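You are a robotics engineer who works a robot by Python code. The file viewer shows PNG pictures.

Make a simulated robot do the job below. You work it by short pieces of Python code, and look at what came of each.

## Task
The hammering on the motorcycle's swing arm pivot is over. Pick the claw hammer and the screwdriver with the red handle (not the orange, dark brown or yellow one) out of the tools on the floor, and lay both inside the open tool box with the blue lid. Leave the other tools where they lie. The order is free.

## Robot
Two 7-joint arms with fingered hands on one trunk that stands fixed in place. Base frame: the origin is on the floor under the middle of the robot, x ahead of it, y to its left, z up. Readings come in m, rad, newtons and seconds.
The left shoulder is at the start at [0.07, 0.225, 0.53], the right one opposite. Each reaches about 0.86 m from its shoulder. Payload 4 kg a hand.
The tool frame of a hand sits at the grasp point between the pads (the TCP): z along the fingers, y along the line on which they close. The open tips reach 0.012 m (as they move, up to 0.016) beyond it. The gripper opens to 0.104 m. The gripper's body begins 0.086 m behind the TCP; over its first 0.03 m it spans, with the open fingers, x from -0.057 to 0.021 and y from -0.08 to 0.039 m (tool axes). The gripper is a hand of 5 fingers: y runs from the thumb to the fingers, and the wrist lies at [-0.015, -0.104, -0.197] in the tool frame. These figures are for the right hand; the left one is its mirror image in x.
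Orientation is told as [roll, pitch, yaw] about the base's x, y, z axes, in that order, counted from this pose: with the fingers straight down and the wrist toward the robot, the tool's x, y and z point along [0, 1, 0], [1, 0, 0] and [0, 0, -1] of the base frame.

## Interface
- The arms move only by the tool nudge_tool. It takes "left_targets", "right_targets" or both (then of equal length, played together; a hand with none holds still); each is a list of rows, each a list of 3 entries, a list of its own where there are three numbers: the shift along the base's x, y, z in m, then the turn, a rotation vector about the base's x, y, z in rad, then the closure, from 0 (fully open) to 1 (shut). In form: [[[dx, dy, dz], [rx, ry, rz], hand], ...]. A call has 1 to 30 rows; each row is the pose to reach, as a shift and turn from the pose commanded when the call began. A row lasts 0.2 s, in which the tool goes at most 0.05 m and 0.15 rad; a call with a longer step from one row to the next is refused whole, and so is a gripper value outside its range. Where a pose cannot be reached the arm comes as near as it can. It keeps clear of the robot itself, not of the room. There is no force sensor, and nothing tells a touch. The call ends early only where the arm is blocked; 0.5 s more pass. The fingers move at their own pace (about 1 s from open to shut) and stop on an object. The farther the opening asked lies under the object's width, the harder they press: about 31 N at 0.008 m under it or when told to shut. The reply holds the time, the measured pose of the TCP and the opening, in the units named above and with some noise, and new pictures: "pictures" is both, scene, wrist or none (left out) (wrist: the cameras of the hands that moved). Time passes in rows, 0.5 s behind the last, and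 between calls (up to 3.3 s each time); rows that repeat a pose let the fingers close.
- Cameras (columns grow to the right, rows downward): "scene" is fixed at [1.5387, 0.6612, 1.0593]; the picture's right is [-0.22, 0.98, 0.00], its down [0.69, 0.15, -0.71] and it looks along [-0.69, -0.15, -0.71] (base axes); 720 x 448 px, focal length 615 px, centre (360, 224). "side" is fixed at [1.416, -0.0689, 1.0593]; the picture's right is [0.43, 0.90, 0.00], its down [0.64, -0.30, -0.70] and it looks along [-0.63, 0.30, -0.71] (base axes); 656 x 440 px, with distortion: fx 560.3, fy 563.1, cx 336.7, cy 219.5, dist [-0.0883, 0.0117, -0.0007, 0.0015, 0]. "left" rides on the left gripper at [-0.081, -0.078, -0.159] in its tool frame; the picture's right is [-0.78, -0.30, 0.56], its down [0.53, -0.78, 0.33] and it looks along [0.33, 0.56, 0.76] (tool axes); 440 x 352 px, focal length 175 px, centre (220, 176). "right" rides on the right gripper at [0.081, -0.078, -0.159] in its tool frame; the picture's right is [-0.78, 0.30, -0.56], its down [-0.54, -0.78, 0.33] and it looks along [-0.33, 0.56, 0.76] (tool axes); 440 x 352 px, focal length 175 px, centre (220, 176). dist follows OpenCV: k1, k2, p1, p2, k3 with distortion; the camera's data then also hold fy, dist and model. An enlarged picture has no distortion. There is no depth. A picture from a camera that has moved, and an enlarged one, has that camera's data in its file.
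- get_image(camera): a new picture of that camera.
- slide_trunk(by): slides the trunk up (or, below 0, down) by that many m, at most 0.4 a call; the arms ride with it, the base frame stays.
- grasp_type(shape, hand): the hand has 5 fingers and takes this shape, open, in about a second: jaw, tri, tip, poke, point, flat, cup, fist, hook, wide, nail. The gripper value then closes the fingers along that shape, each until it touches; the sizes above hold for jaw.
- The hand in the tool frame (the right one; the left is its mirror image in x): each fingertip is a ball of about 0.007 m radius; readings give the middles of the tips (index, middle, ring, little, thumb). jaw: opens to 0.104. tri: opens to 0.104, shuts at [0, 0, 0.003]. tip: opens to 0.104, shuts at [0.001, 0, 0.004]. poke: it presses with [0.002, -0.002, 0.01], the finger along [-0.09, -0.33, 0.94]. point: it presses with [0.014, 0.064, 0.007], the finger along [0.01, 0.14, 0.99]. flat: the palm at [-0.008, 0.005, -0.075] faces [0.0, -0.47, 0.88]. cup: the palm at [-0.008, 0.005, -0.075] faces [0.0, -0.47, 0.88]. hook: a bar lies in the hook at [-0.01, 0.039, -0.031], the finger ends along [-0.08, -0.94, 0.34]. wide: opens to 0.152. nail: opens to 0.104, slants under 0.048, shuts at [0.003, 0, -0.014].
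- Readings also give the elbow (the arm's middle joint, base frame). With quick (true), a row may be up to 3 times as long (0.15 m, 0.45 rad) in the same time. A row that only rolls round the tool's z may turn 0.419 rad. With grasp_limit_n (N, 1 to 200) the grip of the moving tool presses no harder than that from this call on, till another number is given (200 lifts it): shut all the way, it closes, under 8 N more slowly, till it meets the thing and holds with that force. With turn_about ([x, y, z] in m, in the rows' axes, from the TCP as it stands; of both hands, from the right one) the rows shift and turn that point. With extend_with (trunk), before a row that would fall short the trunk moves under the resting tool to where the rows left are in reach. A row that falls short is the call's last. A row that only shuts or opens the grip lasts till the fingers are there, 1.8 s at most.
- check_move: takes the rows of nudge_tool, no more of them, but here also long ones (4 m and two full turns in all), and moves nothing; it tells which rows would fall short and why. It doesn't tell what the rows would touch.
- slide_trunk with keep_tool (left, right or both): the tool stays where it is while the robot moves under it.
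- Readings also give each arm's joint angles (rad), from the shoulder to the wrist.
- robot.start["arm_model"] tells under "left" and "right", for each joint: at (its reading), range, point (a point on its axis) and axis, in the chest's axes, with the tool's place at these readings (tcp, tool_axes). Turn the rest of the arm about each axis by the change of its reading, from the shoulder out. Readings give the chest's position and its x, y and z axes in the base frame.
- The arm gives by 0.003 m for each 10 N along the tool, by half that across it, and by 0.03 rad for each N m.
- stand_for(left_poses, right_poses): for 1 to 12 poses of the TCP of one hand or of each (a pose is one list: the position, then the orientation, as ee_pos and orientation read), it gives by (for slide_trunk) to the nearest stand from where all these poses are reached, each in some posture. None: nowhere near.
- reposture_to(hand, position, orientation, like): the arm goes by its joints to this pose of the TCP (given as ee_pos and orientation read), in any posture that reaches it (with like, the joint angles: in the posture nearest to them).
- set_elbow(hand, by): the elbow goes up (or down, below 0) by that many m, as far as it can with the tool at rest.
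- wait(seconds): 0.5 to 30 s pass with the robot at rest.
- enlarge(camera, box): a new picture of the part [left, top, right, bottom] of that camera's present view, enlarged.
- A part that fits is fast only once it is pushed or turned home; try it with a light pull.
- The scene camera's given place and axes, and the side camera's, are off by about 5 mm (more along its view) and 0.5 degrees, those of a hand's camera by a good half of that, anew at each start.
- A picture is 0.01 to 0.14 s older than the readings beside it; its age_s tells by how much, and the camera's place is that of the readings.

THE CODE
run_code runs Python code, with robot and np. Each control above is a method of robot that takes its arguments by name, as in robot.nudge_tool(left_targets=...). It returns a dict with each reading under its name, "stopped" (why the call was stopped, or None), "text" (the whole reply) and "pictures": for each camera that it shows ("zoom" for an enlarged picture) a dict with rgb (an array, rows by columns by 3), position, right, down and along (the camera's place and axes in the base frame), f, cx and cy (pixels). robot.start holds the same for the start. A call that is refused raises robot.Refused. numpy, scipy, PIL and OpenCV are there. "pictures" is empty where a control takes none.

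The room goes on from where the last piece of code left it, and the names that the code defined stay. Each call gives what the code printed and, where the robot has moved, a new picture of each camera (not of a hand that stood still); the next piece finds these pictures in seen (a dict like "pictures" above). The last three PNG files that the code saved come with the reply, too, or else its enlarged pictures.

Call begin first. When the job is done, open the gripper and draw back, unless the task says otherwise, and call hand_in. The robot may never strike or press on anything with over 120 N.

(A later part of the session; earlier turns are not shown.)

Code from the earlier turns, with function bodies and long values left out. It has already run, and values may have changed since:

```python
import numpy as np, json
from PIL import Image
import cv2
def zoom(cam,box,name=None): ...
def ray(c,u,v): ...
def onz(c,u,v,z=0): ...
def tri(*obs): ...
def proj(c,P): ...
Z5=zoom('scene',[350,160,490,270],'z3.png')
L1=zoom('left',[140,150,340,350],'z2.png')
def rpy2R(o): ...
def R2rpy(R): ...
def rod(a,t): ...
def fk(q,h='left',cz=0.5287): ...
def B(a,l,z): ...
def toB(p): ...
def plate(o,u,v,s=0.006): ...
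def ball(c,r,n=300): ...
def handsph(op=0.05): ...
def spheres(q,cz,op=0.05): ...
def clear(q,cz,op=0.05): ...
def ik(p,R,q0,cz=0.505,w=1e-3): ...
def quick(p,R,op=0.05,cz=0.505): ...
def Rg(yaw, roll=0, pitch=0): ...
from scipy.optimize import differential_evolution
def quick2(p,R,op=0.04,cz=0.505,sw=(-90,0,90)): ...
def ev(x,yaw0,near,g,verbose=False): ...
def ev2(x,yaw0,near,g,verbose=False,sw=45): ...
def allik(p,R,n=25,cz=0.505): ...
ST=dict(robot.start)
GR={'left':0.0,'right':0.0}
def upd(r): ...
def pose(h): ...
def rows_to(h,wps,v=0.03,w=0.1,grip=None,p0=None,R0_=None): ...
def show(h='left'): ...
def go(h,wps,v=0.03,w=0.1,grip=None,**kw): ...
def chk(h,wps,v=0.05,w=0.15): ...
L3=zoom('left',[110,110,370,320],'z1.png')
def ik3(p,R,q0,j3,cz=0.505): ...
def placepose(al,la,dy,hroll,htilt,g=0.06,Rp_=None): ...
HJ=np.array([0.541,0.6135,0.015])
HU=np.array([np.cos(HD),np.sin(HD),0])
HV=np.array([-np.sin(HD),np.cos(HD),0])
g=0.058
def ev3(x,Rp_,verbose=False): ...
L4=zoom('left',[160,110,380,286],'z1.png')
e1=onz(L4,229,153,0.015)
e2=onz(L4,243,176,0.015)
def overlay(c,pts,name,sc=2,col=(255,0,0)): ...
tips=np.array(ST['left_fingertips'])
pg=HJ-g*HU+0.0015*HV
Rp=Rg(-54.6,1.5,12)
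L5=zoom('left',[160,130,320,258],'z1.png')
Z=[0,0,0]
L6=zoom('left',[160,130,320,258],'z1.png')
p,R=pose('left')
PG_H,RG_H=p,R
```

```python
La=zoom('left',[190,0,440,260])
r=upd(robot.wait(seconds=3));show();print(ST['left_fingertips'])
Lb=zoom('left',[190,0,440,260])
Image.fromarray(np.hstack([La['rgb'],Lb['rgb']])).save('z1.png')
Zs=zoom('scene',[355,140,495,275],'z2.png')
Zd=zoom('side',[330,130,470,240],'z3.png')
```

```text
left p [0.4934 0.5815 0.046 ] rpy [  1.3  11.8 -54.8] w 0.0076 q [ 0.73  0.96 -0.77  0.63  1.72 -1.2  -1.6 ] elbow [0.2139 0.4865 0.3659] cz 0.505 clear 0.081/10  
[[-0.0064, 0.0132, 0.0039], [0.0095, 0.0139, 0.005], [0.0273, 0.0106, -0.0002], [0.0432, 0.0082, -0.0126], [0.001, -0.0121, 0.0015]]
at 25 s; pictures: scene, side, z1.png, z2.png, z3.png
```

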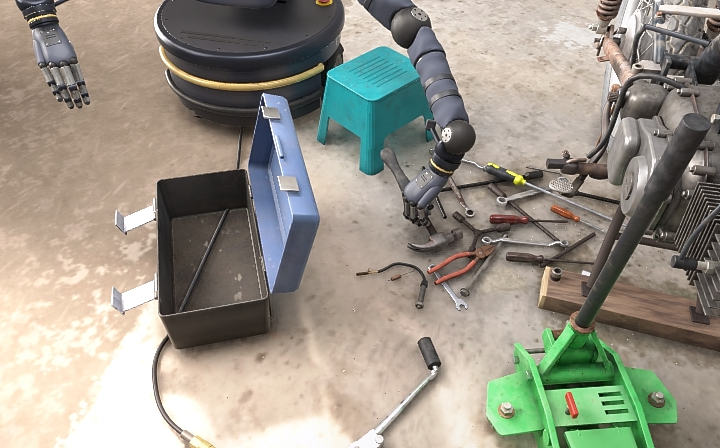

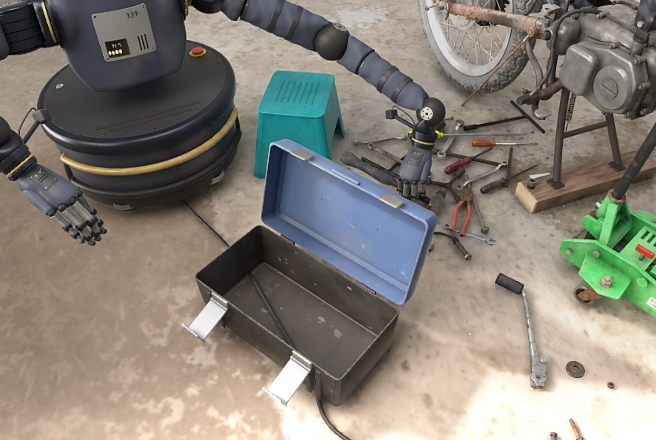

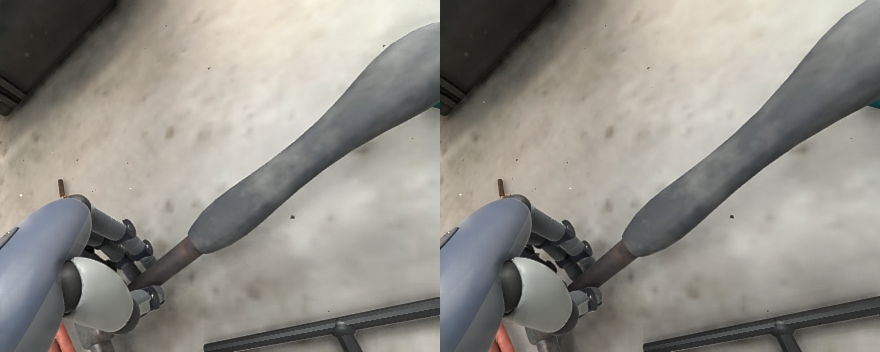

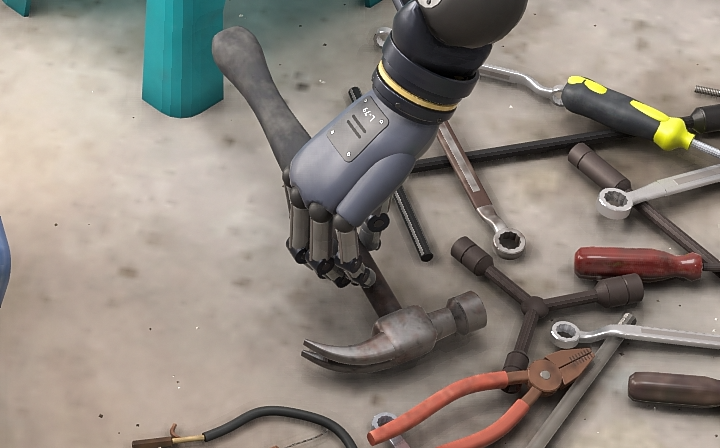

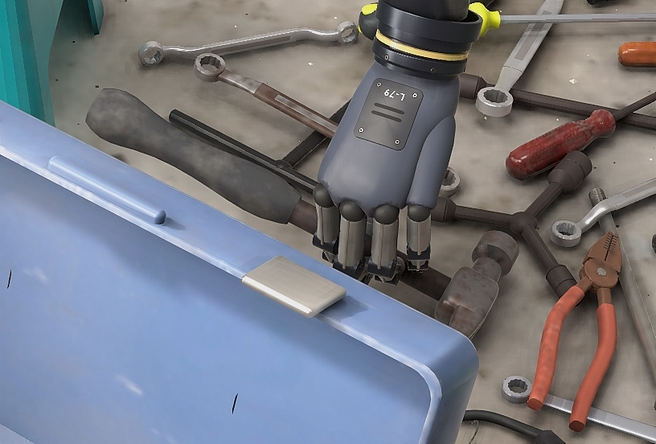

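```python
p,R=pose('left')
r=go('left',[(PG_H+[0,0,0.001],RG_H)],v=0.005)
rows=[[Z,Z,x] for x in(0.92,0.88,0.84,0.8,0.75,0.7,0.65)]
r=upd(robot.nudge_tool(left_targets=rows));GR['left']=0.65;show()
L8=zoom('left',[160,110,380,286],'z1.png')
p,R=pose('left')
r=go('left',[(p+[0,0,0.08],R)],v=0.015)
r=upd(robot.grasp_type(shape='tri',hand='left'));GR['left']=0;show();print(ST['left_fingertips'])
r=upd(robot.nudge_tool(left_targets=[[Z,Z,0.65]]));GR['left']=0.65;show();print(ST['left_fingertips'])
L9=zoom('left',[160,110,380,286],'z2.png')
Zs=zoom('scene',[355,140,495,275],'z3.png')
```

```text
left p [0.4918 0.5814 0.017 ] rpy [  1.7  11.6 -54.8] w 0.0084 q [ 0.75  0.88 -0.76  0.45  1.72 -1.18 -1.72] elbow [0.2306 0.4688 0.3554] cz 0.505 clear 0.066/10  
left p [0.4916 0.582  0.0171] rpy [  1.7  11.5 -54.8] w 0.0354 q [ 0.75  0.88 -0.75  0.45  1.72 -1.18 -1.72] elbow [0.2306 0.4688 0.3554] cz 0.505 clear 0.066/10  
left p [0.4905 0.5811 0.0986] rpy [  1.7  11.6 -54.8] w 0.0358 q [ 0.69  1.08 -0.72  0.84  1.71 -1.24 -1.47] elbow [0.1886 0.506  0.3849] cz 0.505 clear 0.105/10  
left p [0.4907 0.5809 0.0986] rpy [  1.7  11.5 -54.8] w 0.1020 q [ 0.7   1.08 -0.72  0.83  1.71 -1.25 -1.47] elbow [0.1886 0.506  0.3849] cz 0.505 clear 0.105/10  
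[[-0.0085, 0.0569, 0.003], [0.0088, 0.0584, 0.0043], [0.0245, -0.0071, -0.0522], [0.0367, -0.0085, -0.058], [0.0002, -0.059, 0.0018]]
left p [0.4906 0.581  0.0985] rpy [  1.7  11.5 -54.8] w 0.0366 q [ 0.7   1.08 -0.72  0.83  1.71 -1.25 -1.47] elbow [0.1886 0.506  0.3849] cz 0.505 clear 0.105/10  
[[-0.0088, 0.0243, 0.0042], [0.0086, 0.0246, 0.0045], [0.0248, -0.0069, -0.056], [0.0367, -0.0077, -0.0607], [0.0001, -0.0249, 0.0037]]
at 33 s; pictures: scene, left, side, z1.png, z2.png, z3.png
```

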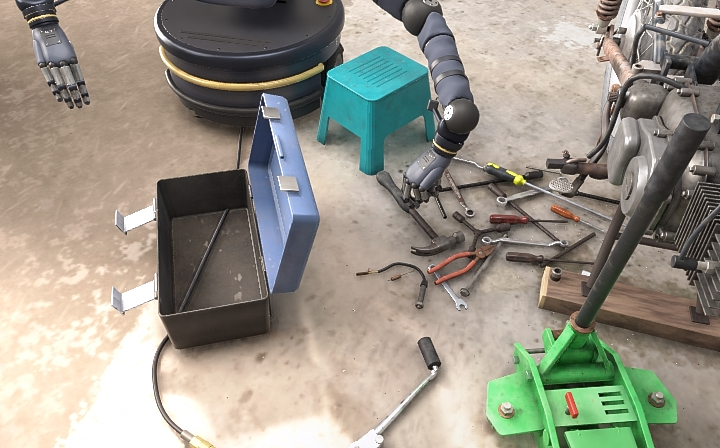

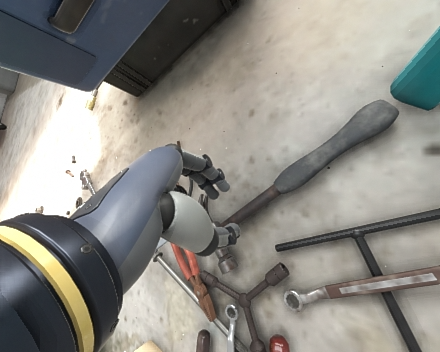

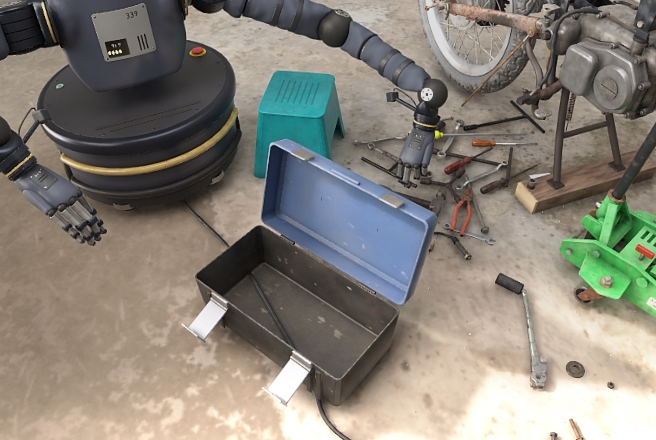

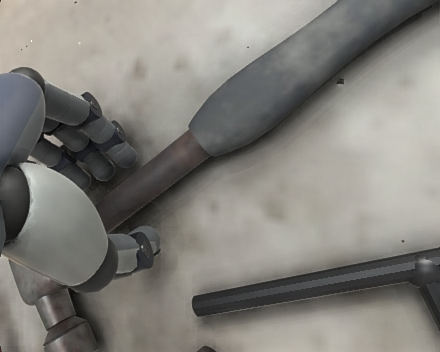

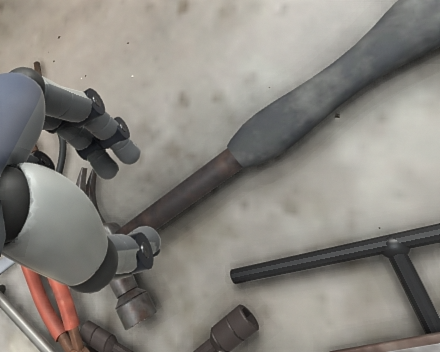

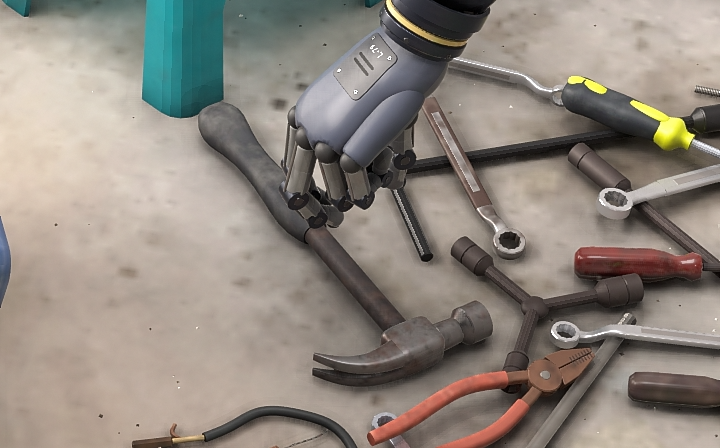

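```python
def line_in_tool(c,a,b,p,R,y=0.0005):
    o,d1=ray(c,*a);_,d2=ray(c,*b);out=[]
    for d in(d1,d2):
        ot=R.T@(o-p);dt=R.T@d;out.append(ot+dt*(y-ot[1])/dt[1])
    return out
print(line_in_tool(L6,(281,146),(165,215),PG_H,RG_H))
for z in(0.010,0.014,0.018):
    a=onz(L9,235,159,z);b=onz(L9,130,233,z);print(z,a,b,np.degrees(np.arctan2(*(b-a)[1::-1])))
    a=onz(L8,202,142,z);b=onz(L8,110,213,z);print(z,a,b,np.degrees(np.arctan2(*(b-a)[1::-1])))
print(tri((Zs,315,232),(L9,235,159)))
for z in(0.015,0.02):print(onz(Zs,315,232,z),onz(Zs,395,327,z),onz(Z5,330,203,z),onz(Z5,412,325,z))
Lh=zoom('left',[185,175,305,271],'z1.png')
```

```text
[array([-0.0512,  0.0005, -0.0051]), array([ 0.0006,  0.0005, -0.006 ])]
0.01 [0.4559 0.5507 0.01  ] [0.5348 0.6165 0.01  ] 39.826070566505294
0.01 [0.455 0.548 0.01 ] [0.5065 0.5922 0.01  ] 40.59153640521153
0.014 [0.455 0.551 0.014] [0.5326 0.6158 0.014 ] 39.82607056650528
0.014 [0.4537 0.5485 0.014 ] [0.5041 0.5916 0.014 ] 40.59153640521157
0.018 [0.454  0.5513 0.018 ] [0.5305 0.615  0.018 ] 39.82607056650526
0.018 [0.4524 0.549  0.018 ] [0.5016 0.5911 0.018 ] 40.59153640521163
(array([0.4521, 0.5497, 0.027 ]), [0.0023073142936345884, 0.0023073142936348282])
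[0.4393 0.546  0.015 ] [0.5234 0.6169 0.015 ] [0.4384 0.5489 0.015 ] [0.5289 0.6111 0.015 ]
[0.4445 0.5466 0.02  ] [0.5283 0.6171 0.02  ] [0.4436 0.5494 0.02  ] [0.5338 0.6113 0.02  ]
at 33 s; pictures: z1.png
```

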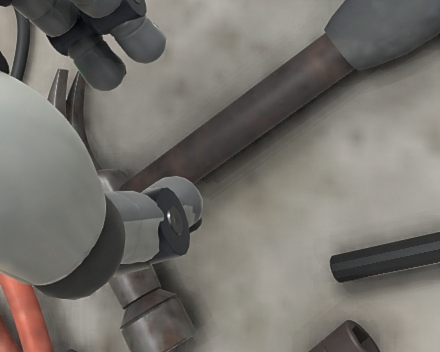

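```python
print(onz(Lh,133,194,0.017),onz(Lh,341,53,0.017),onz(Lh,160,340,0.017))
HJ=np.array([0.5355,0.6188,0.017]);HD=np.radians(40.1);HU=np.array([np.cos(HD),np.sin(HD),0]);HV=np.array([-np.sin(HD),np.cos(HD),0])
g=0.023;pg=HJ-g*HU
def handsph(op=0.05):
    s=[((0.015,-0.104,-0.197),0.045),((0.015,-0.074,-0.157),0.042),((0.015,-0.05,-0.125),0.04),((0.0,-0.02,-0.095),0.028),((0.035,-0.02,-0.095),0.025),
       ((-0.081,-0.078,-0.159),0.025),((-0.055,-0.09,-0.17),0.02),((0,-0.05,-0.075),0.022),((0,-0.045,-0.04),0.014),((0,-op/2-0.007,0.002),0.009)]
    for x in(-0.008,0.011): s+=[((x,0.02,-0.075),0.014),((x,0.035+op/4,-0.04),0.011),((x,op/2+0.007,0.002),0.009)]
    for x in(0.028,0.045): s+=[((x,0.02,-0.075),0.014),((x,0.025,-0.04),0.011),((x,0,-0.04),0.011)]
    return np.array([a for a,b in s]),np.array([b for a,b in s])
for roll,pitch in[(8,12),(10,12),(12,12),(10,15),(8,15)]:
    print(roll,pitch,quick2(pg,Rg(-49.9,roll,pitch)))
for roll in(9,12):
    Rp=Rg(-49.9,roll,14)
    r=differential_evolution(ev3,[(-0.15,0.1),(-0.07,0.07),(-25,25),(-25,25),(-6,6)],args=(Rp,),maxiter=60,popsize=10,seed=1,polish=False);ev3(r.x,Rp,True)
```

```text
[0.5375 0.6185 0.017 ] [0.4536 0.5511 0.017 ] [0.5178 0.6735 0.017 ]
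8 12 (np.float64(0.6389620334203729), np.float64(0.1497578702618541), array([0.0591, 0.0812, 0.1015]))
10 12 (np.float64(0.6330421575436916), np.float64(0.15591833142443445), array([0.037 , 0.0802, 0.1176]))
12 12 (np.float64(0.6272710305696717), np.float64(0.15572488791746636), array([0.0227, 0.0787, 0.1257]))
10 15 (np.float64(0.6307707359478363), np.float64(0.1586008175867489), array([0.0327, 0.0818, 0.1234]))
8 15 (np.float64(0.6367168667346887), np.float64(0.15270075390418542), array([0.0508, 0.0828, 0.1108]))
[-0.1064 -0.0159 -1.8292 11.2222  5.9559] z 0.035 d 0.635 ch 0.040 fit 0.020 [0.033  0.0465] [  2.4217  25.0766 111.5726]
[-0.1123 -0.0202  0.8097 13.4154  5.9696] z 0.037 d 0.635 ch 0.036 fit 0.016 [0.0297 0.0431] [  5.2816  27.2543 113.9219]
at 33 s; pictures: none, as the robot has not moved
```

```python
Rp=Rg(-49.9,9.8,14);pg=HJ-g*HU;pg[2]=0
chk('left',[(pg+[0,0,0.06],Rp),(pg+[0,0,0.017],Rp)])
r=go('left',[(pg+[0,0,0.06],Rp)],v=0.015)
r=go('left',[(pg+[0,0,0.0195],Rp)],v=0.008)
p,R=pose('left');print(p+np.array(ST['left_fingertips'])@R.T)
L5=zoom('left',[160,130,320,258],'z1.png')
Zs=zoom('scene',[385,195,485,275],'z2.png')
Zd=zoom('side',[385,165,465,225],'z3.png')
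```

```text
every row is in reach
left fingertips at the last pose, as now bent (base frame): [[0.527, 0.583, 0.004], [0.541, 0.593, 0.007], [0.535, 0.609, 0.074], [0.543, 0.615, 0.081], [0.502, 0.626, 0.019]]
left p [0.5183 0.6038 0.0568] rpy [  9.8  14.  -50. ] w 0.0368 q [ 0.72  0.98 -0.72  0.68  1.63 -1.08 -1.54] elbow [0.2096 0.4897 0.3664] cz 0.505 clear 0.085/10  
left p [0.5173 0.6051 0.0222] rpy [  9.8  13.9 -50. ] w 0.0368 q [ 0.74  0.87 -0.7   0.48  1.62 -1.05 -1.68] elbow [0.2304 0.4697 0.3523] cz 0.505 clear 0.067/10  
[[0.5255 0.583  0.0109]
 [0.5393 0.5933 0.0134]
 [0.5336 0.6089 0.0815]
 [0.542  0.6161 0.0886]
 [0.5017 0.6247 0.0247]]
at 36 s; pictures: scene, left, side, z1.png, z2.png, z3.png
```

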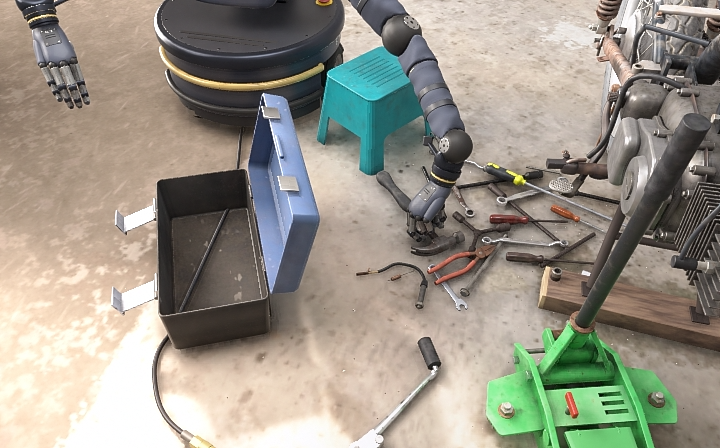

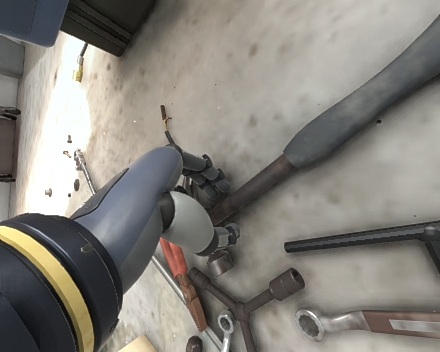

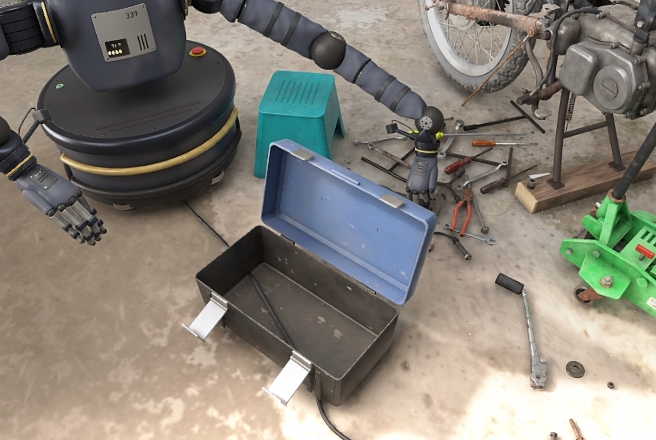

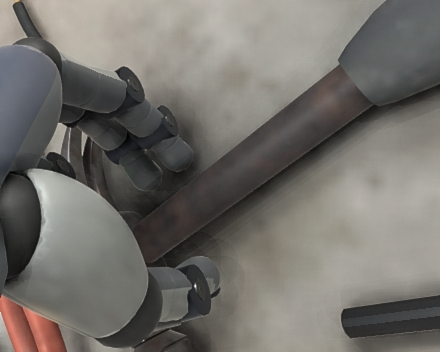

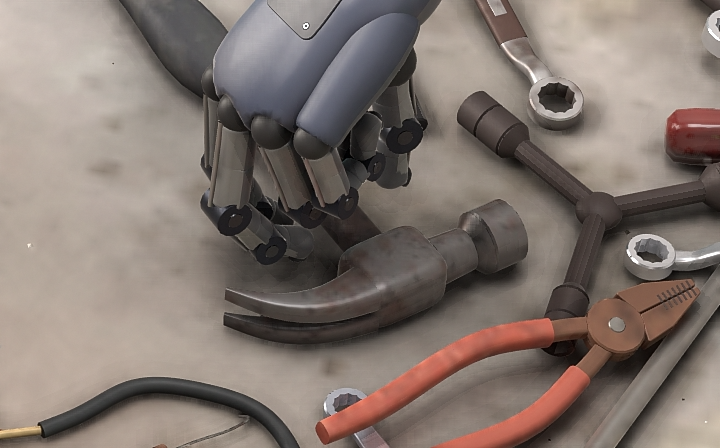

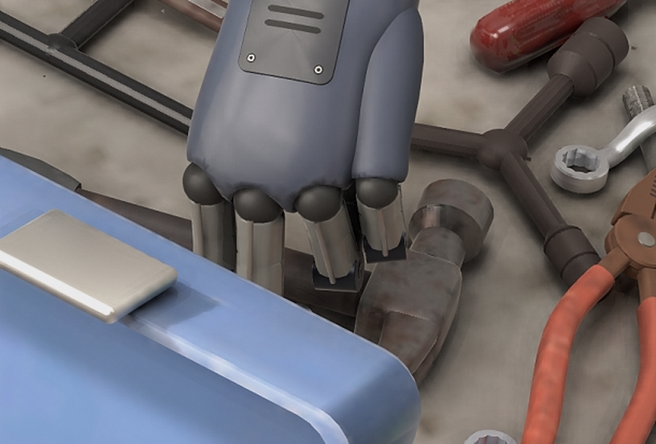

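```python
d=0.001*HU
r=upd(robot.nudge_tool(left_targets=[[list(d+[0,0,-0.002]),Z,0.68],[list(d+[0,0,-0.0035]),Z,0.73],[list(d+[0,0,-0.0045]),Z,0.75],[list(d+[0,0,-0.0045]),Z,0.75]]));show()
r=upd(robot.nudge_tool(left_targets=[[Z,Z,1.0],[Z,Z,1.0],[Z,Z,1.0]]));GR['left']=1.0;show();print(ST['left_fingertips'])
La=zoom('left',[190,0,440,260])
p,R=pose('left');PG_H,RG_H=p,R
r=go('left',[(p+[0,0,0.035],R)],v=0.007);print(ST['left_fingertips'])
Lb=zoom('left',[190,0,440,260])
r=upd(robot.wait(seconds=3));show();print(ST['left_fingertips'])
Lc=zoom('left',[190,0,440,260])
Image.fromarray(np.hstack([La['rgb'],Lb['rgb'],Lc['rgb']])).save('z1.png')
Zs=zoom('scene',[355,140,495,275],'z2.png')
```

```text
left p [0.5185 0.6074 0.0179] rpy [  9.9  13.9 -50. ] w 0.0226 q [ 0.76  0.85 -0.7   0.43  1.62 -1.05 -1.72] elbow [0.2419 0.4655 0.353 ] cz 0.505 clear 0.066/10  
left p [0.5188 0.6071 0.0175] rpy [  9.9  13.9 -50. ] w 0.0098 q [ 0.76  0.85 -0.7   0.43  1.62 -1.05 -1.72] elbow [0.2419 0.4655 0.353 ] cz 0.505 clear 0.066/10  
[[-0.0151, 0.0108, 0.0037], [0.0143, 0.0098, 0.0017], [0.0252, -0.0064, -0.0596], [0.0358, -0.0085, -0.0664], [-0.0018, -0.0159, 0.0024]]
left p [0.519  0.6067 0.0523] rpy [  9.8  13.9 -50. ] w 0.0000 q [ 0.74  0.98 -0.79  0.65  1.68 -1.05 -1.57] elbow [0.2128 0.4906 0.3692] cz 0.503 clear 0.085/10  
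[[-0.0095, 0.0058, 0.0051], [0.0094, 0.0027, 0.003], [0.0245, -0.0058, -0.0554], [0.0363, -0.0081, -0.0626], [-0.0014, 0.0007, 0.0012]]
left p [0.519  0.6067 0.0524] rpy [  9.8  13.9 -50. ] w 0.0000 q [ 0.74  0.98 -0.79  0.65  1.68 -1.06 -1.57] elbow [0.2128 0.4906 0.3692] cz 0.503 clear 0.085/10  
[[-0.009, 0.0019, 0.0042], [0.0101, 0.0011, 0.0023], [0.0247, -0.0046, -0.0652], [0.0369, -0.0061, -0.0708], [0.0002, 0.0044, -0.0011]]
at 43 s; pictures: scene, left, side, z1.png, z2.png
```

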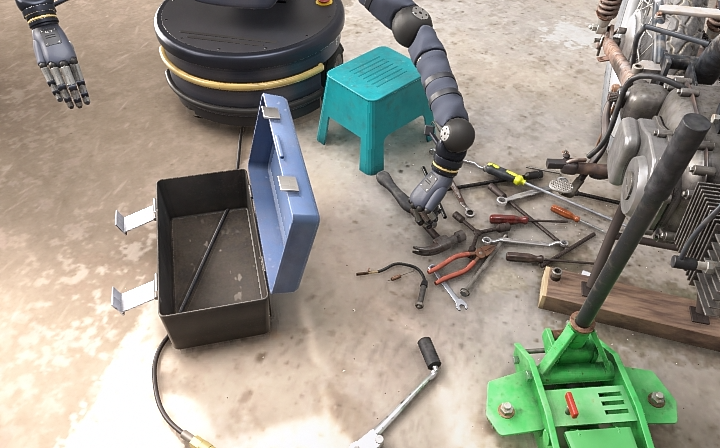

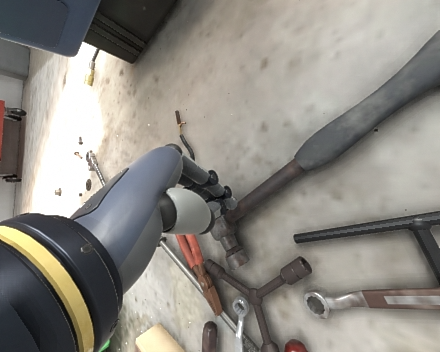

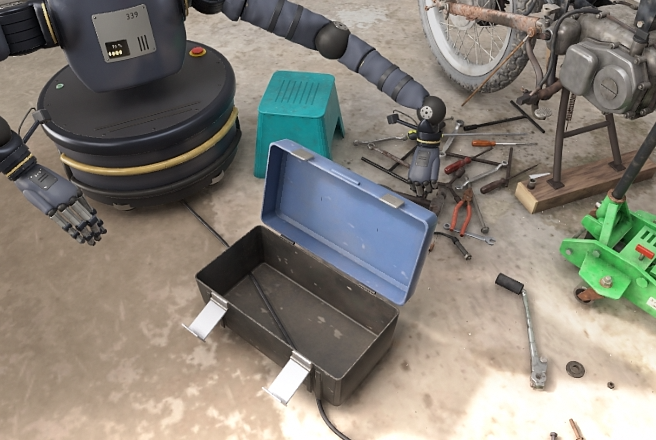

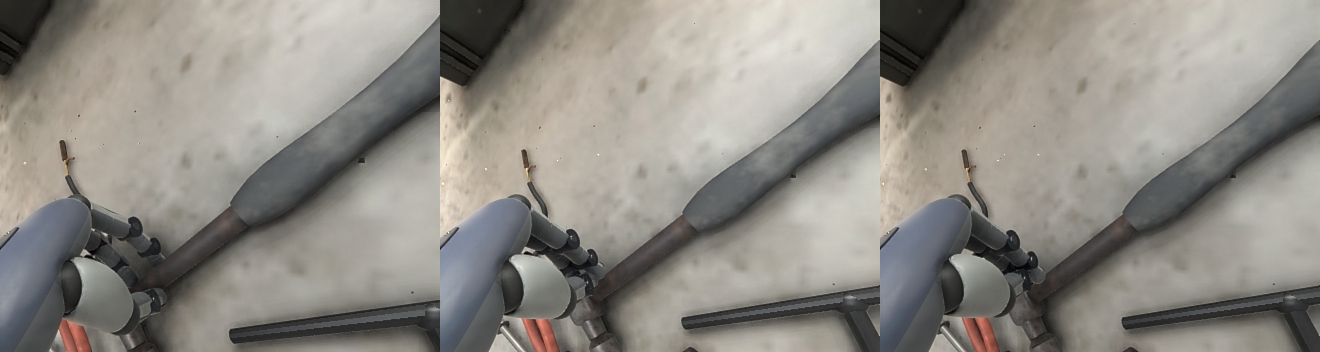

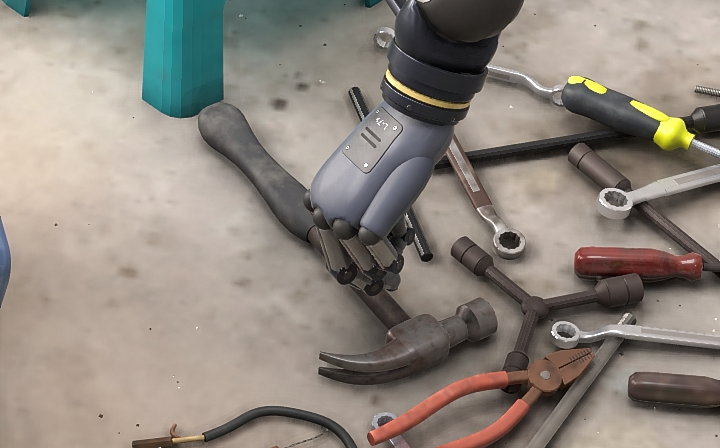

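```python
p,R=pose('left')
r=go('left',[(p+[-0.01,-0.01,0.09],R)],v=0.02,grip=0.6)
r=upd(robot.grasp_type(shape='jaw',hand='left'));GR['left']=0
for z in(0.02,):print(onz(Zs,316,232,z),onz(Zs,399,324,z))
def handsph(op=0.05):
    s=[((0.015,-0.104,-0.197),0.045),((0.015,-0.074,-0.157),0.042),((0.015,-0.05,-0.125),0.04),((0.0,-0.02,-0.095),0.028),((0.035,-0.02,-0.095),0.025),
       ((-0.081,-0.078,-0.159),0.025),((-0.055,-0.09,-0.17),0.02),((0,-0.05,-0.075),0.022),((0,-0.045,-0.04),0.014),((0,-op/2-0.007,0.002),0.009)]
    for x in(-0.008,0.011,0.03,0.047):
        s+=[((x,0.02,-0.075),0.014),((x,0.035+op/4,-0.04),0.011),((x,op/2+0.007,0.002 if x<0.04 else -0.015),0.009)]
    return np.array([a for a,b in s]),np.array([b for a,b in s])
HJ=np.array([0.5353,0.6225,0.016]);HD=np.radians(41.5);HU=np.array([np.cos(HD),np.sin(HD),0]);HV=np.array([-np.sin(HD),np.cos(HD),0])
g=0.02;pg=HJ-g*HU
for roll,pitch in[(0,0),(-3,0),(-5,0),(0,5),(-3,5),(0,-5)]:
    print(roll,pitch,quick2(pg,Rg(131.5,roll,pitch)))
for roll,pitch in[(-3,0),(-2,5)]:
  for b in[(-25,25),(155,205)]:
    Rp=Rg(131.5,roll,pitch)
    r=differential_evolution(ev3,[(-0.15,0.1),(-0.07,0.07),b,(-30,30),(-6,6)],args=(Rp,),maxiter=60,popsize=10,seed=1,polish=False);ev3(r.x,Rp,True)
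```

```text
left p [0.5083 0.5964 0.1421] rpy [  9.9  14.  -50. ] w 0.0412 q [ 0.71  1.19 -0.76  1.03  1.66 -1.13 -1.31] elbow [0.1678 0.5249 0.4102] cz 0.503 clear 0.130/8  
[0.4444 0.5473 0.02  ] [0.5248 0.6194 0.02  ]
0 0 (np.float64(0.6564125440588295), np.float64(0.15767436523819228), array([0.0731, 0.0792, 0.0926]))
-3 0 (np.float64(0.647866659423102), np.float64(0.1554043918786882), array([0.0708, 0.0766, 0.0901]))
-5 0 (np.float64(0.6423674671979527), np.float64(0.1539664672930967), array([0.0691, 0.0748, 0.0883]))
0 5 (np.float64(0.6499232860290529), np.float64(0.17139452903720626), array([0.0727, 0.0798, 0.0927]))
-3 5 (np.float64(0.6412892798688462), np.float64(0.16903794652766074), array([0.0702, 0.0771, 0.0901]))
0 -5 (np.float64(0.6639317086531747), np.float64(0.1451169861423715), array([0.0734, 0.0785, 0.0923]))
[ -0.1203   0.0017  13.1432 -29.9687   5.8594] z 0.054 d 0.614 ch 0.034 fit 0.014 [0.0215 0.0455] [  3.7559  29.7962 -47.2879]
[ -0.0102   0.0557 204.8804 -29.9957  -5.9775] z 0.053 d 0.635 ch -0.010 fit -0.037 [-0.0237 -0.0105] [ -9.8936  29.8161 137.6403]
[ -0.1134   0.0111  -2.3049 -29.9804   5.994 ] z 0.055 d 0.621 ch 0.039 fit 0.019 [0.0278 0.0503] [  5.3026  34.7615 -61.9259]
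[ -0.0078   0.0341 204.965  -29.775   -5.9924] z 0.053 d 0.635 ch 0.000 fit -0.035 [-0.0212 -0.0081] [ -9.2826  34.5579 137.0188]
at 46 s; pictures: scene, left, side
```

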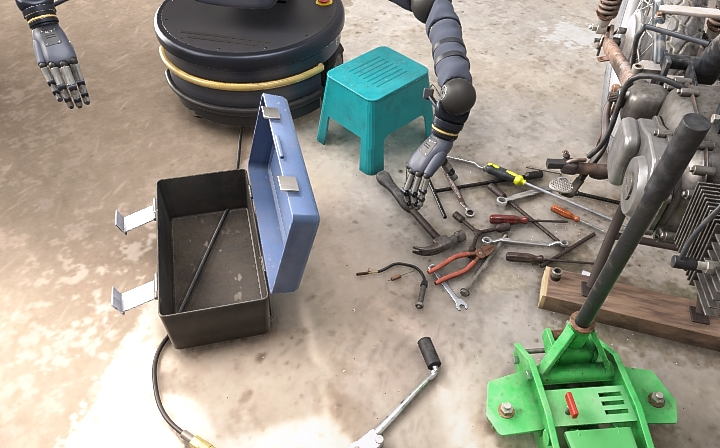

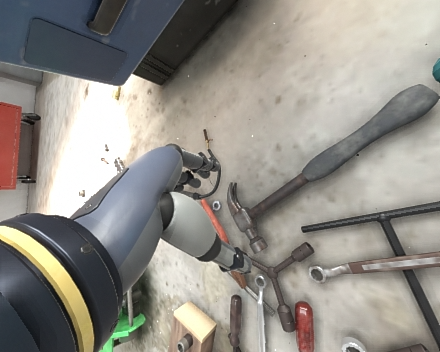

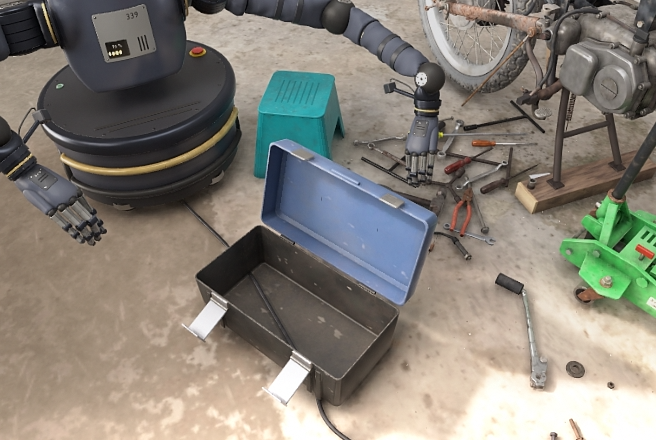

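```python
Rp=Rg(131.5,-6,4);pg=HJ-g*HU;pg[2]=0
print(quick2(pg+[0,0,0.012],Rp))
hv=np.array([0.49,0.58,0.17])
w=[(hv,Rg(-30,0,5)),(hv,Rg(40,0,5)),(hv,Rg(100,-3,5)),(pg+[0,0,0.12],Rp)]
chk('left',w+[(pg+[0,0,0.012],Rp)])
```

```text
(np.float64(0.6360876488946027), np.float64(0.16517683885363033), array([0.0459, 0.0677, 0.1044]))
left hand would fall short: row 24, 25, 26, 27 (row 24: the arm is stretched; short by 0.008 m and 2.199 rad; another posture of the arm reaches the last pose; with extend_with the robot looks for a place from which the rows are in reach)
left fingertips at the last pose, as now bent (base frame): [[0.487, 0.656, 0.005], [0.474, 0.646, 0.002], [0.462, 0.635, 0.004], [0.452, 0.621, 0.021], [0.56, 0.565, 0.014]]
at 48 s; pictures: scene, side
```

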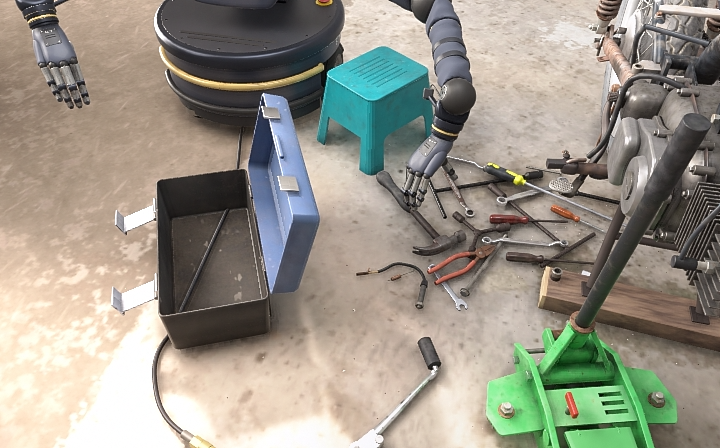

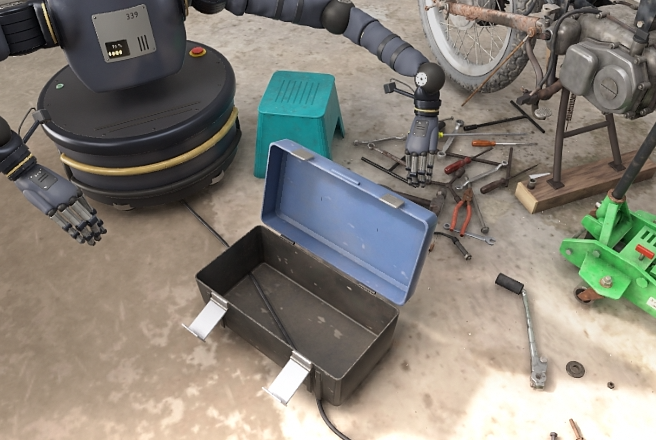

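```python
r=go('left',[(hv,Rg(-30,0,5)),(hv,Rg(50,0,5))],grip=0.62)
w=[(hv,Rg(100,-3,5)),(pg+[0,0,0.12],Rp)]
c=chk('left',w+[(pg+[0,0,0.012],Rp)])
if 'every row' in c['text']:
    r=go('left',w)
    L10=zoom('left',[160,110,380,286],'z1.png')
```

```text
left p [0.4904 0.5804 0.1704] rpy [ 0.   4.9 50. ] w 0.0367 q [ 0.55  1.38 -0.79  1.57  0.87 -1.09  1.21] elbow [0.1207 0.5473 0.4496] cz 0.507 clear 0.149/23  
every row is in reach
left fingertips at the last pose, as now bent (base frame): [[0.508, 0.633, 0.006], [0.495, 0.622, 0.004], [0.482, 0.612, 0.006], [0.468, 0.602, 0.016], [0.539, 0.589, 0.01]]
left p [0.5186 0.6088 0.1195] rpy [ -5.8   4.2 131.7] w 0.0367 q [ 0.85  0.85 -0.76  0.89  0.56 -1.72  2.21] elbow [0.2508 0.4665 0.3645] cz 0.504 clear 0.086/8
at 57 s; pictures: scene, left, side, z1.png
```

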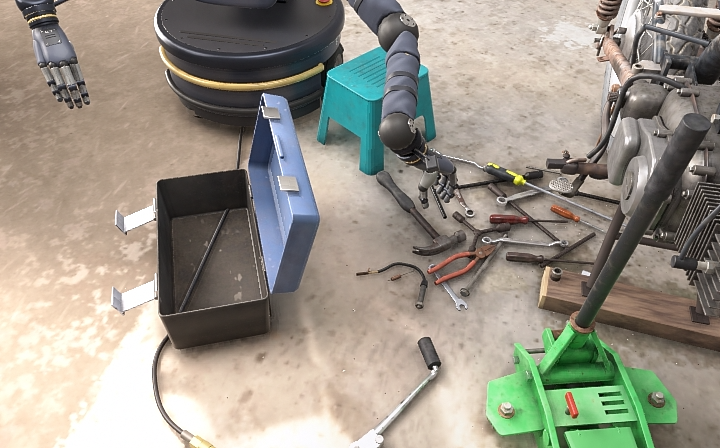

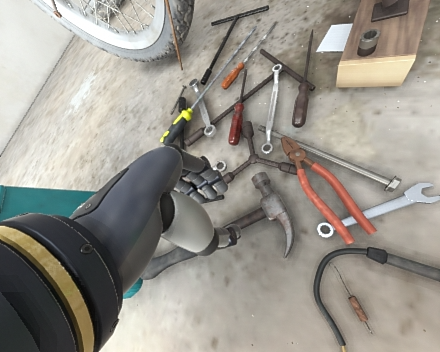

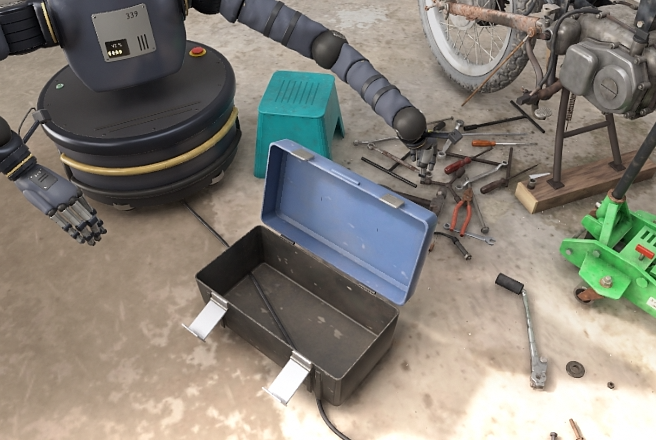

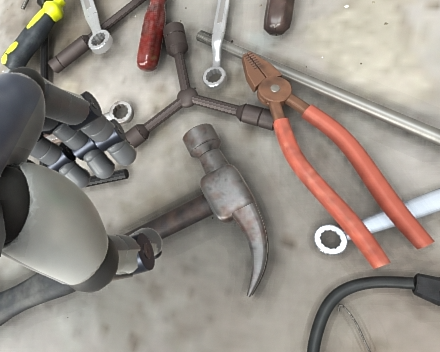

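```python
L11=zoom('left',[220,165,310,237],'z1.png')
L12=zoom('left',[190,55,310,175],'z2.png')
Lprev=Lc
for z in(0.010,0.014,0.018):
    a=onz(L10,207,206,z);b=onz(L10,155,228,z);c=onz(L10,20,300,z);print('now',z,a,b,c,np.degrees(np.arctan2(*(a-c)[1::-1])),[(x-HJ)@HV for x in(a,b,c)],(a-HJ)@HU)
    a=onz(Lprev,251,222,z);b=onz(Lprev,160,289,z);print('prev',z,a,b,np.degrees(np.arctan2(*(b-a)[1::-1])),[(x-HJ)@HV for x in(a,b)],(b-HJ)@HU)
```

```text
now 0.01 [0.5347 0.6252 0.01  ] [0.4976 0.5961 0.01  ] [0.3884 0.4941 0.01  ] 41.86673442081086 [np.float64(0.002444446940813891), np.float64(0.00517537173373197), np.float64(0.0011872145234466313)] 0.0013140367546330429
prev 0.01 [0.4536 0.552  0.01  ] [0.531  0.6205 0.01  ] 41.51252711001333 [np.float64(0.0013664209157053394), np.float64(0.0013890220792023593)] -0.004526929716662607
now 0.014 [0.5358 0.6249 0.014 ] [0.4993 0.5962 0.014 ] [0.3916 0.4957 0.014 ] 41.86673442081089 [np.float64(0.0014660154265598755), np.float64(0.004158052005979605), np.float64(0.00022668592720416603)] 0.0019320892298216959
prev 0.014 [0.4527 0.5524 0.014 ] [0.5286 0.6195 0.014 ] 41.512527110013316 [np.float64(0.0022010430308110917), np.float64(0.0022231923969368433)] -0.006991488575311572
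now 0.018 [0.5369 0.6246 0.018 ] [0.5009 0.5963 0.018 ] [0.3948 0.4972 0.018 ] 41.86673442081089 [np.float64(0.0004875839123057769), np.float64(0.003140732278227228), np.float64(-0.0007338426690382992)] 0.002550141705010275
prev 0.018 [0.4519 0.5527 0.018 ] [0.5262 0.6185 0.018 ] 41.51252711001331 [np.float64(0.003035665145916934), np.float64(0.0030573627146714103)] -0.009456047433960463
at 57 s; pictures: z1.png, z2.png
```

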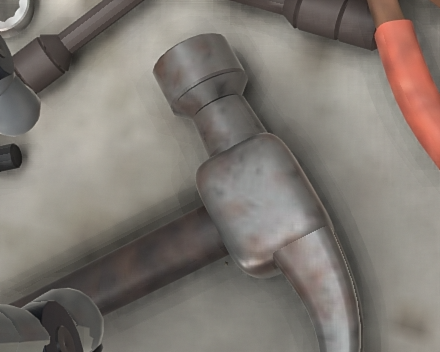

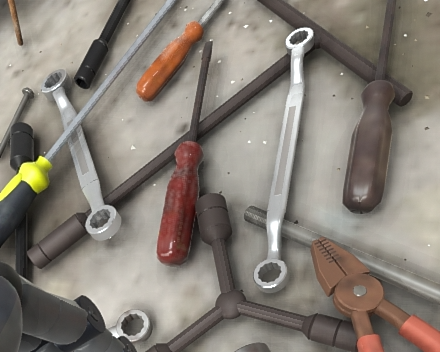

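```python
print(onz(L11,213,218,0.024),(onz(L11,213,218,0.024)-HJ)@HU,(onz(L11,197,180,0.024)-HJ)@HU,(onz(L11,200,165,0.02)-HJ)@HV,(onz(L11,255,275,0.02)-HJ)@HV)
HJ=HJ+0.002*HV;HJ[2]=0.013
g=0.022;pg=HJ-g*HU;pg[2]=0
Rp=Rg(131.6,-10,0);print(quick2(pg+[0,0,0.012],Rp,cz=0.504))
c=chk('left',[(pg+[0,0,0.05],Rp),(pg+[0,0,0.011],Rp)])
r=go('left',[(pg+[0,0,0.05],Rp)],v=0.015)
L13=zoom('left',[170,140,320,260],'z1.png')
tips=np.array(ST['left_fingertips']);p,R=pose('left')
overlay(L13,np.vstack([pg+[0,0,0.013]+tips@Rp.T,pg+[0,0,0.013],p+tips@R.T]),'z1.png')
```

```text
[0.5373 0.6291 0.024 ] 0.005872448953504834 0.006729897078969517 0.021724200747754316 -0.016323916822600176
(np.float64(0.6289088843784831), np.float64(0.15325635003999083), array([0.0264, 0.0589, 0.1134]))
every row is in reach
left fingertips at the last pose, as now bent (base frame): [[0.506, 0.634, 0.008], [0.494, 0.623, 0.005], [0.481, 0.613, 0.006], [0.467, 0.602, 0.015], [0.538, 0.589, 0.008]]
left p [0.518  0.61   0.0494] rpy [-10.   -0.1 131.6] w 0.0367 q [ 0.8   0.74 -0.81  0.72  0.44 -1.55  2.3 ] elbow [0.2617 0.4372 0.3393] cz 0.504 clear 0.051/11
at 59 s; pictures: scene, left, side, z1.png
```

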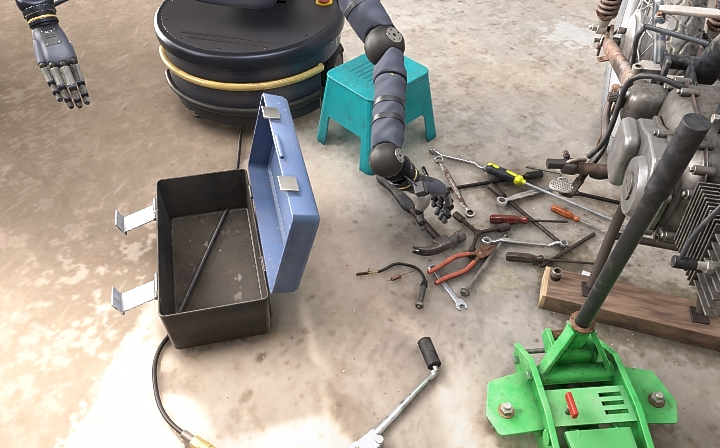

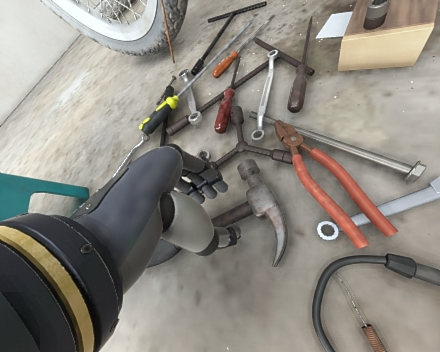

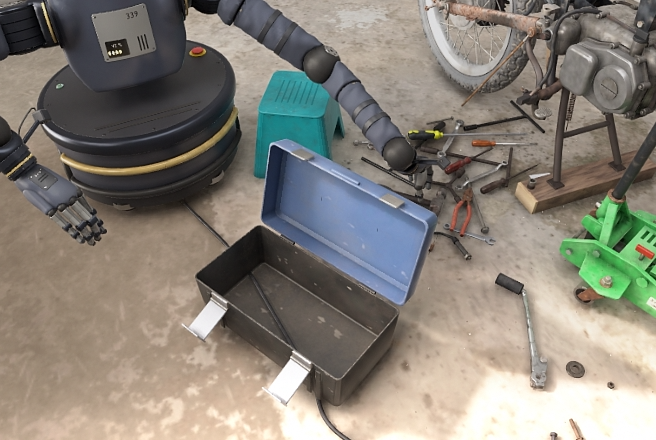

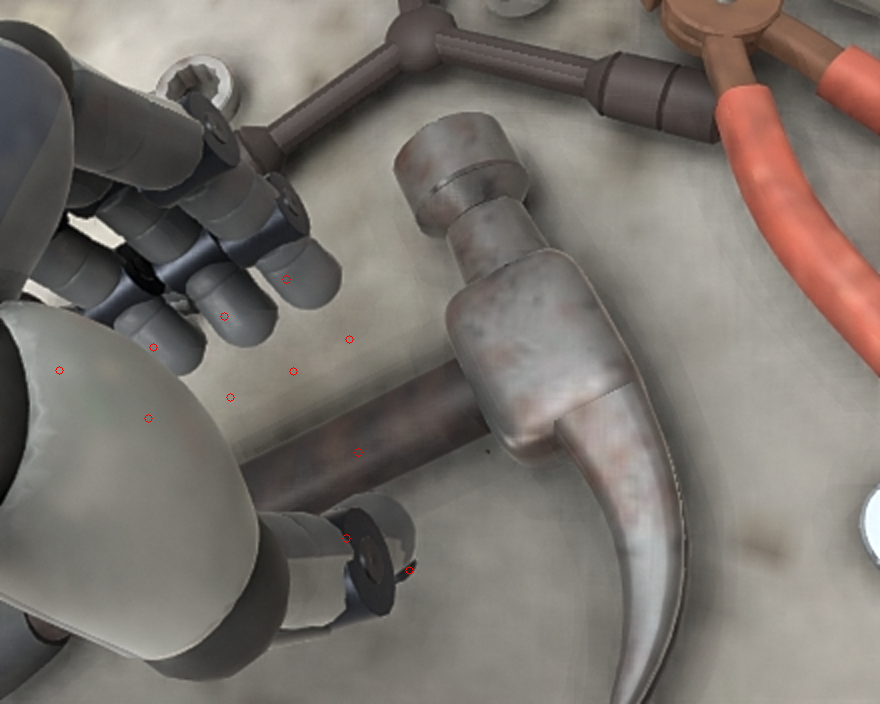

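```python
r=go('left',[(pg+[0,0,0.0125],Rp)],v=0.008)
p,R=pose('left');print(p+np.array(ST['left_fingertips'])@R.T)
r=upd(robot.nudge_tool(left_targets=[[[0,0,0],Z,0.69],[[0,0,-0.0005],Z,0.74],[[0,0,-0.0005],Z,0.79],[[0,0,-0.0005],Z,0.84],[[0,0,-0.0005],Z,1.0],[[0,0,-0.0005],Z,1.0],[[0,0,-0.0005],Z,1.0]]));GR['left']=1.0;show();print(ST['left_fingertips'])
bx=[150,130,330,274]
La=zoom('left',bx)
p,R=pose('left');PG_H,RG_H=p,R
r=go('left',[(p+[0,0,0.035],R)],v=0.007);print(ST['left_fingertips'])
Lb=zoom('left',bx);Za=zoom('scene',[355,140,495,275])
r=upd(robot.wait(seconds=3));show();print(ST['left_fingertips'])
Lc=zoom('left',bx)
Image.fromarray(np.hstack([La['rgb'],Lb['rgb'],Lc['rgb']])).save('z1.png')
Zs=zoom('scene',[355,140,495,275])
Image.fromarray(np.hstack([Za['rgb'],Zs['rgb']])).save('z2.png')
```

```text
left p [0.5183 0.6093 0.014 ] rpy [-10.   -0.1 131.6] w 0.0364 q [ 0.83  0.64 -0.82  0.51  0.41 -1.42  2.28] elbow [0.2806 0.4085 0.3298] cz 0.504 clear 0.039/10  
[[0.5053 0.6335 0.011 ]
 [0.4936 0.6228 0.0079]
 [0.4796 0.6128 0.009 ]
 [0.4658 0.6013 0.0178]
 [0.536  0.5903 0.0106]]
left p [0.519  0.6093 0.0136] rpy [-10.1  -0.2 131.4] w 0.0175 q [ 0.83  0.64 -0.82  0.51  0.41 -1.41  2.28] elbow [0.2834 0.4113 0.3296] cz 0.504 clear 0.039/10  
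[[-0.0035, 0.016, 0.003], [0.0109, 0.0161, 0.0032], [0.0288, 0.0162, 0.0004], [0.0433, 0.015, -0.0122], [0.0003, -0.0089, 0.0006]]
left p [0.5175 0.6086 0.0469] rpy [-10.3  -0.2 131.5] w 0.0168 q [ 0.8   0.74 -0.82  0.72  0.46 -1.54  2.31] elbow [0.2627 0.4363 0.3389] cz 0.507 clear 0.052/11  
[[-0.0019, 0.016, 0.0031], [0.0109, 0.0161, 0.0032], [0.0262, 0.0136, 0.0003], [0.0432, 0.0123, -0.0131], [-0.0012, -0.0109, 0.0003]]
left p [0.5176 0.6085 0.0469] rpy [-10.    0.1 131.6] w 0.0150 q [ 0.8   0.73 -0.82  0.71  0.46 -1.54  2.3 ] elbow [0.2626 0.4355 0.3411] cz 0.507 clear 0.052/11  
[[-0.0081, 0.0153, 0.0042], [0.0118, 0.0163, 0.0024], [0.0283, 0.0156, 0.0012], [0.043, 0.0138, -0.0133], [-0.0012, -0.0109, 0.0003]]
at 66 s; pictures: scene, left, side, z1.png, z2.png
```

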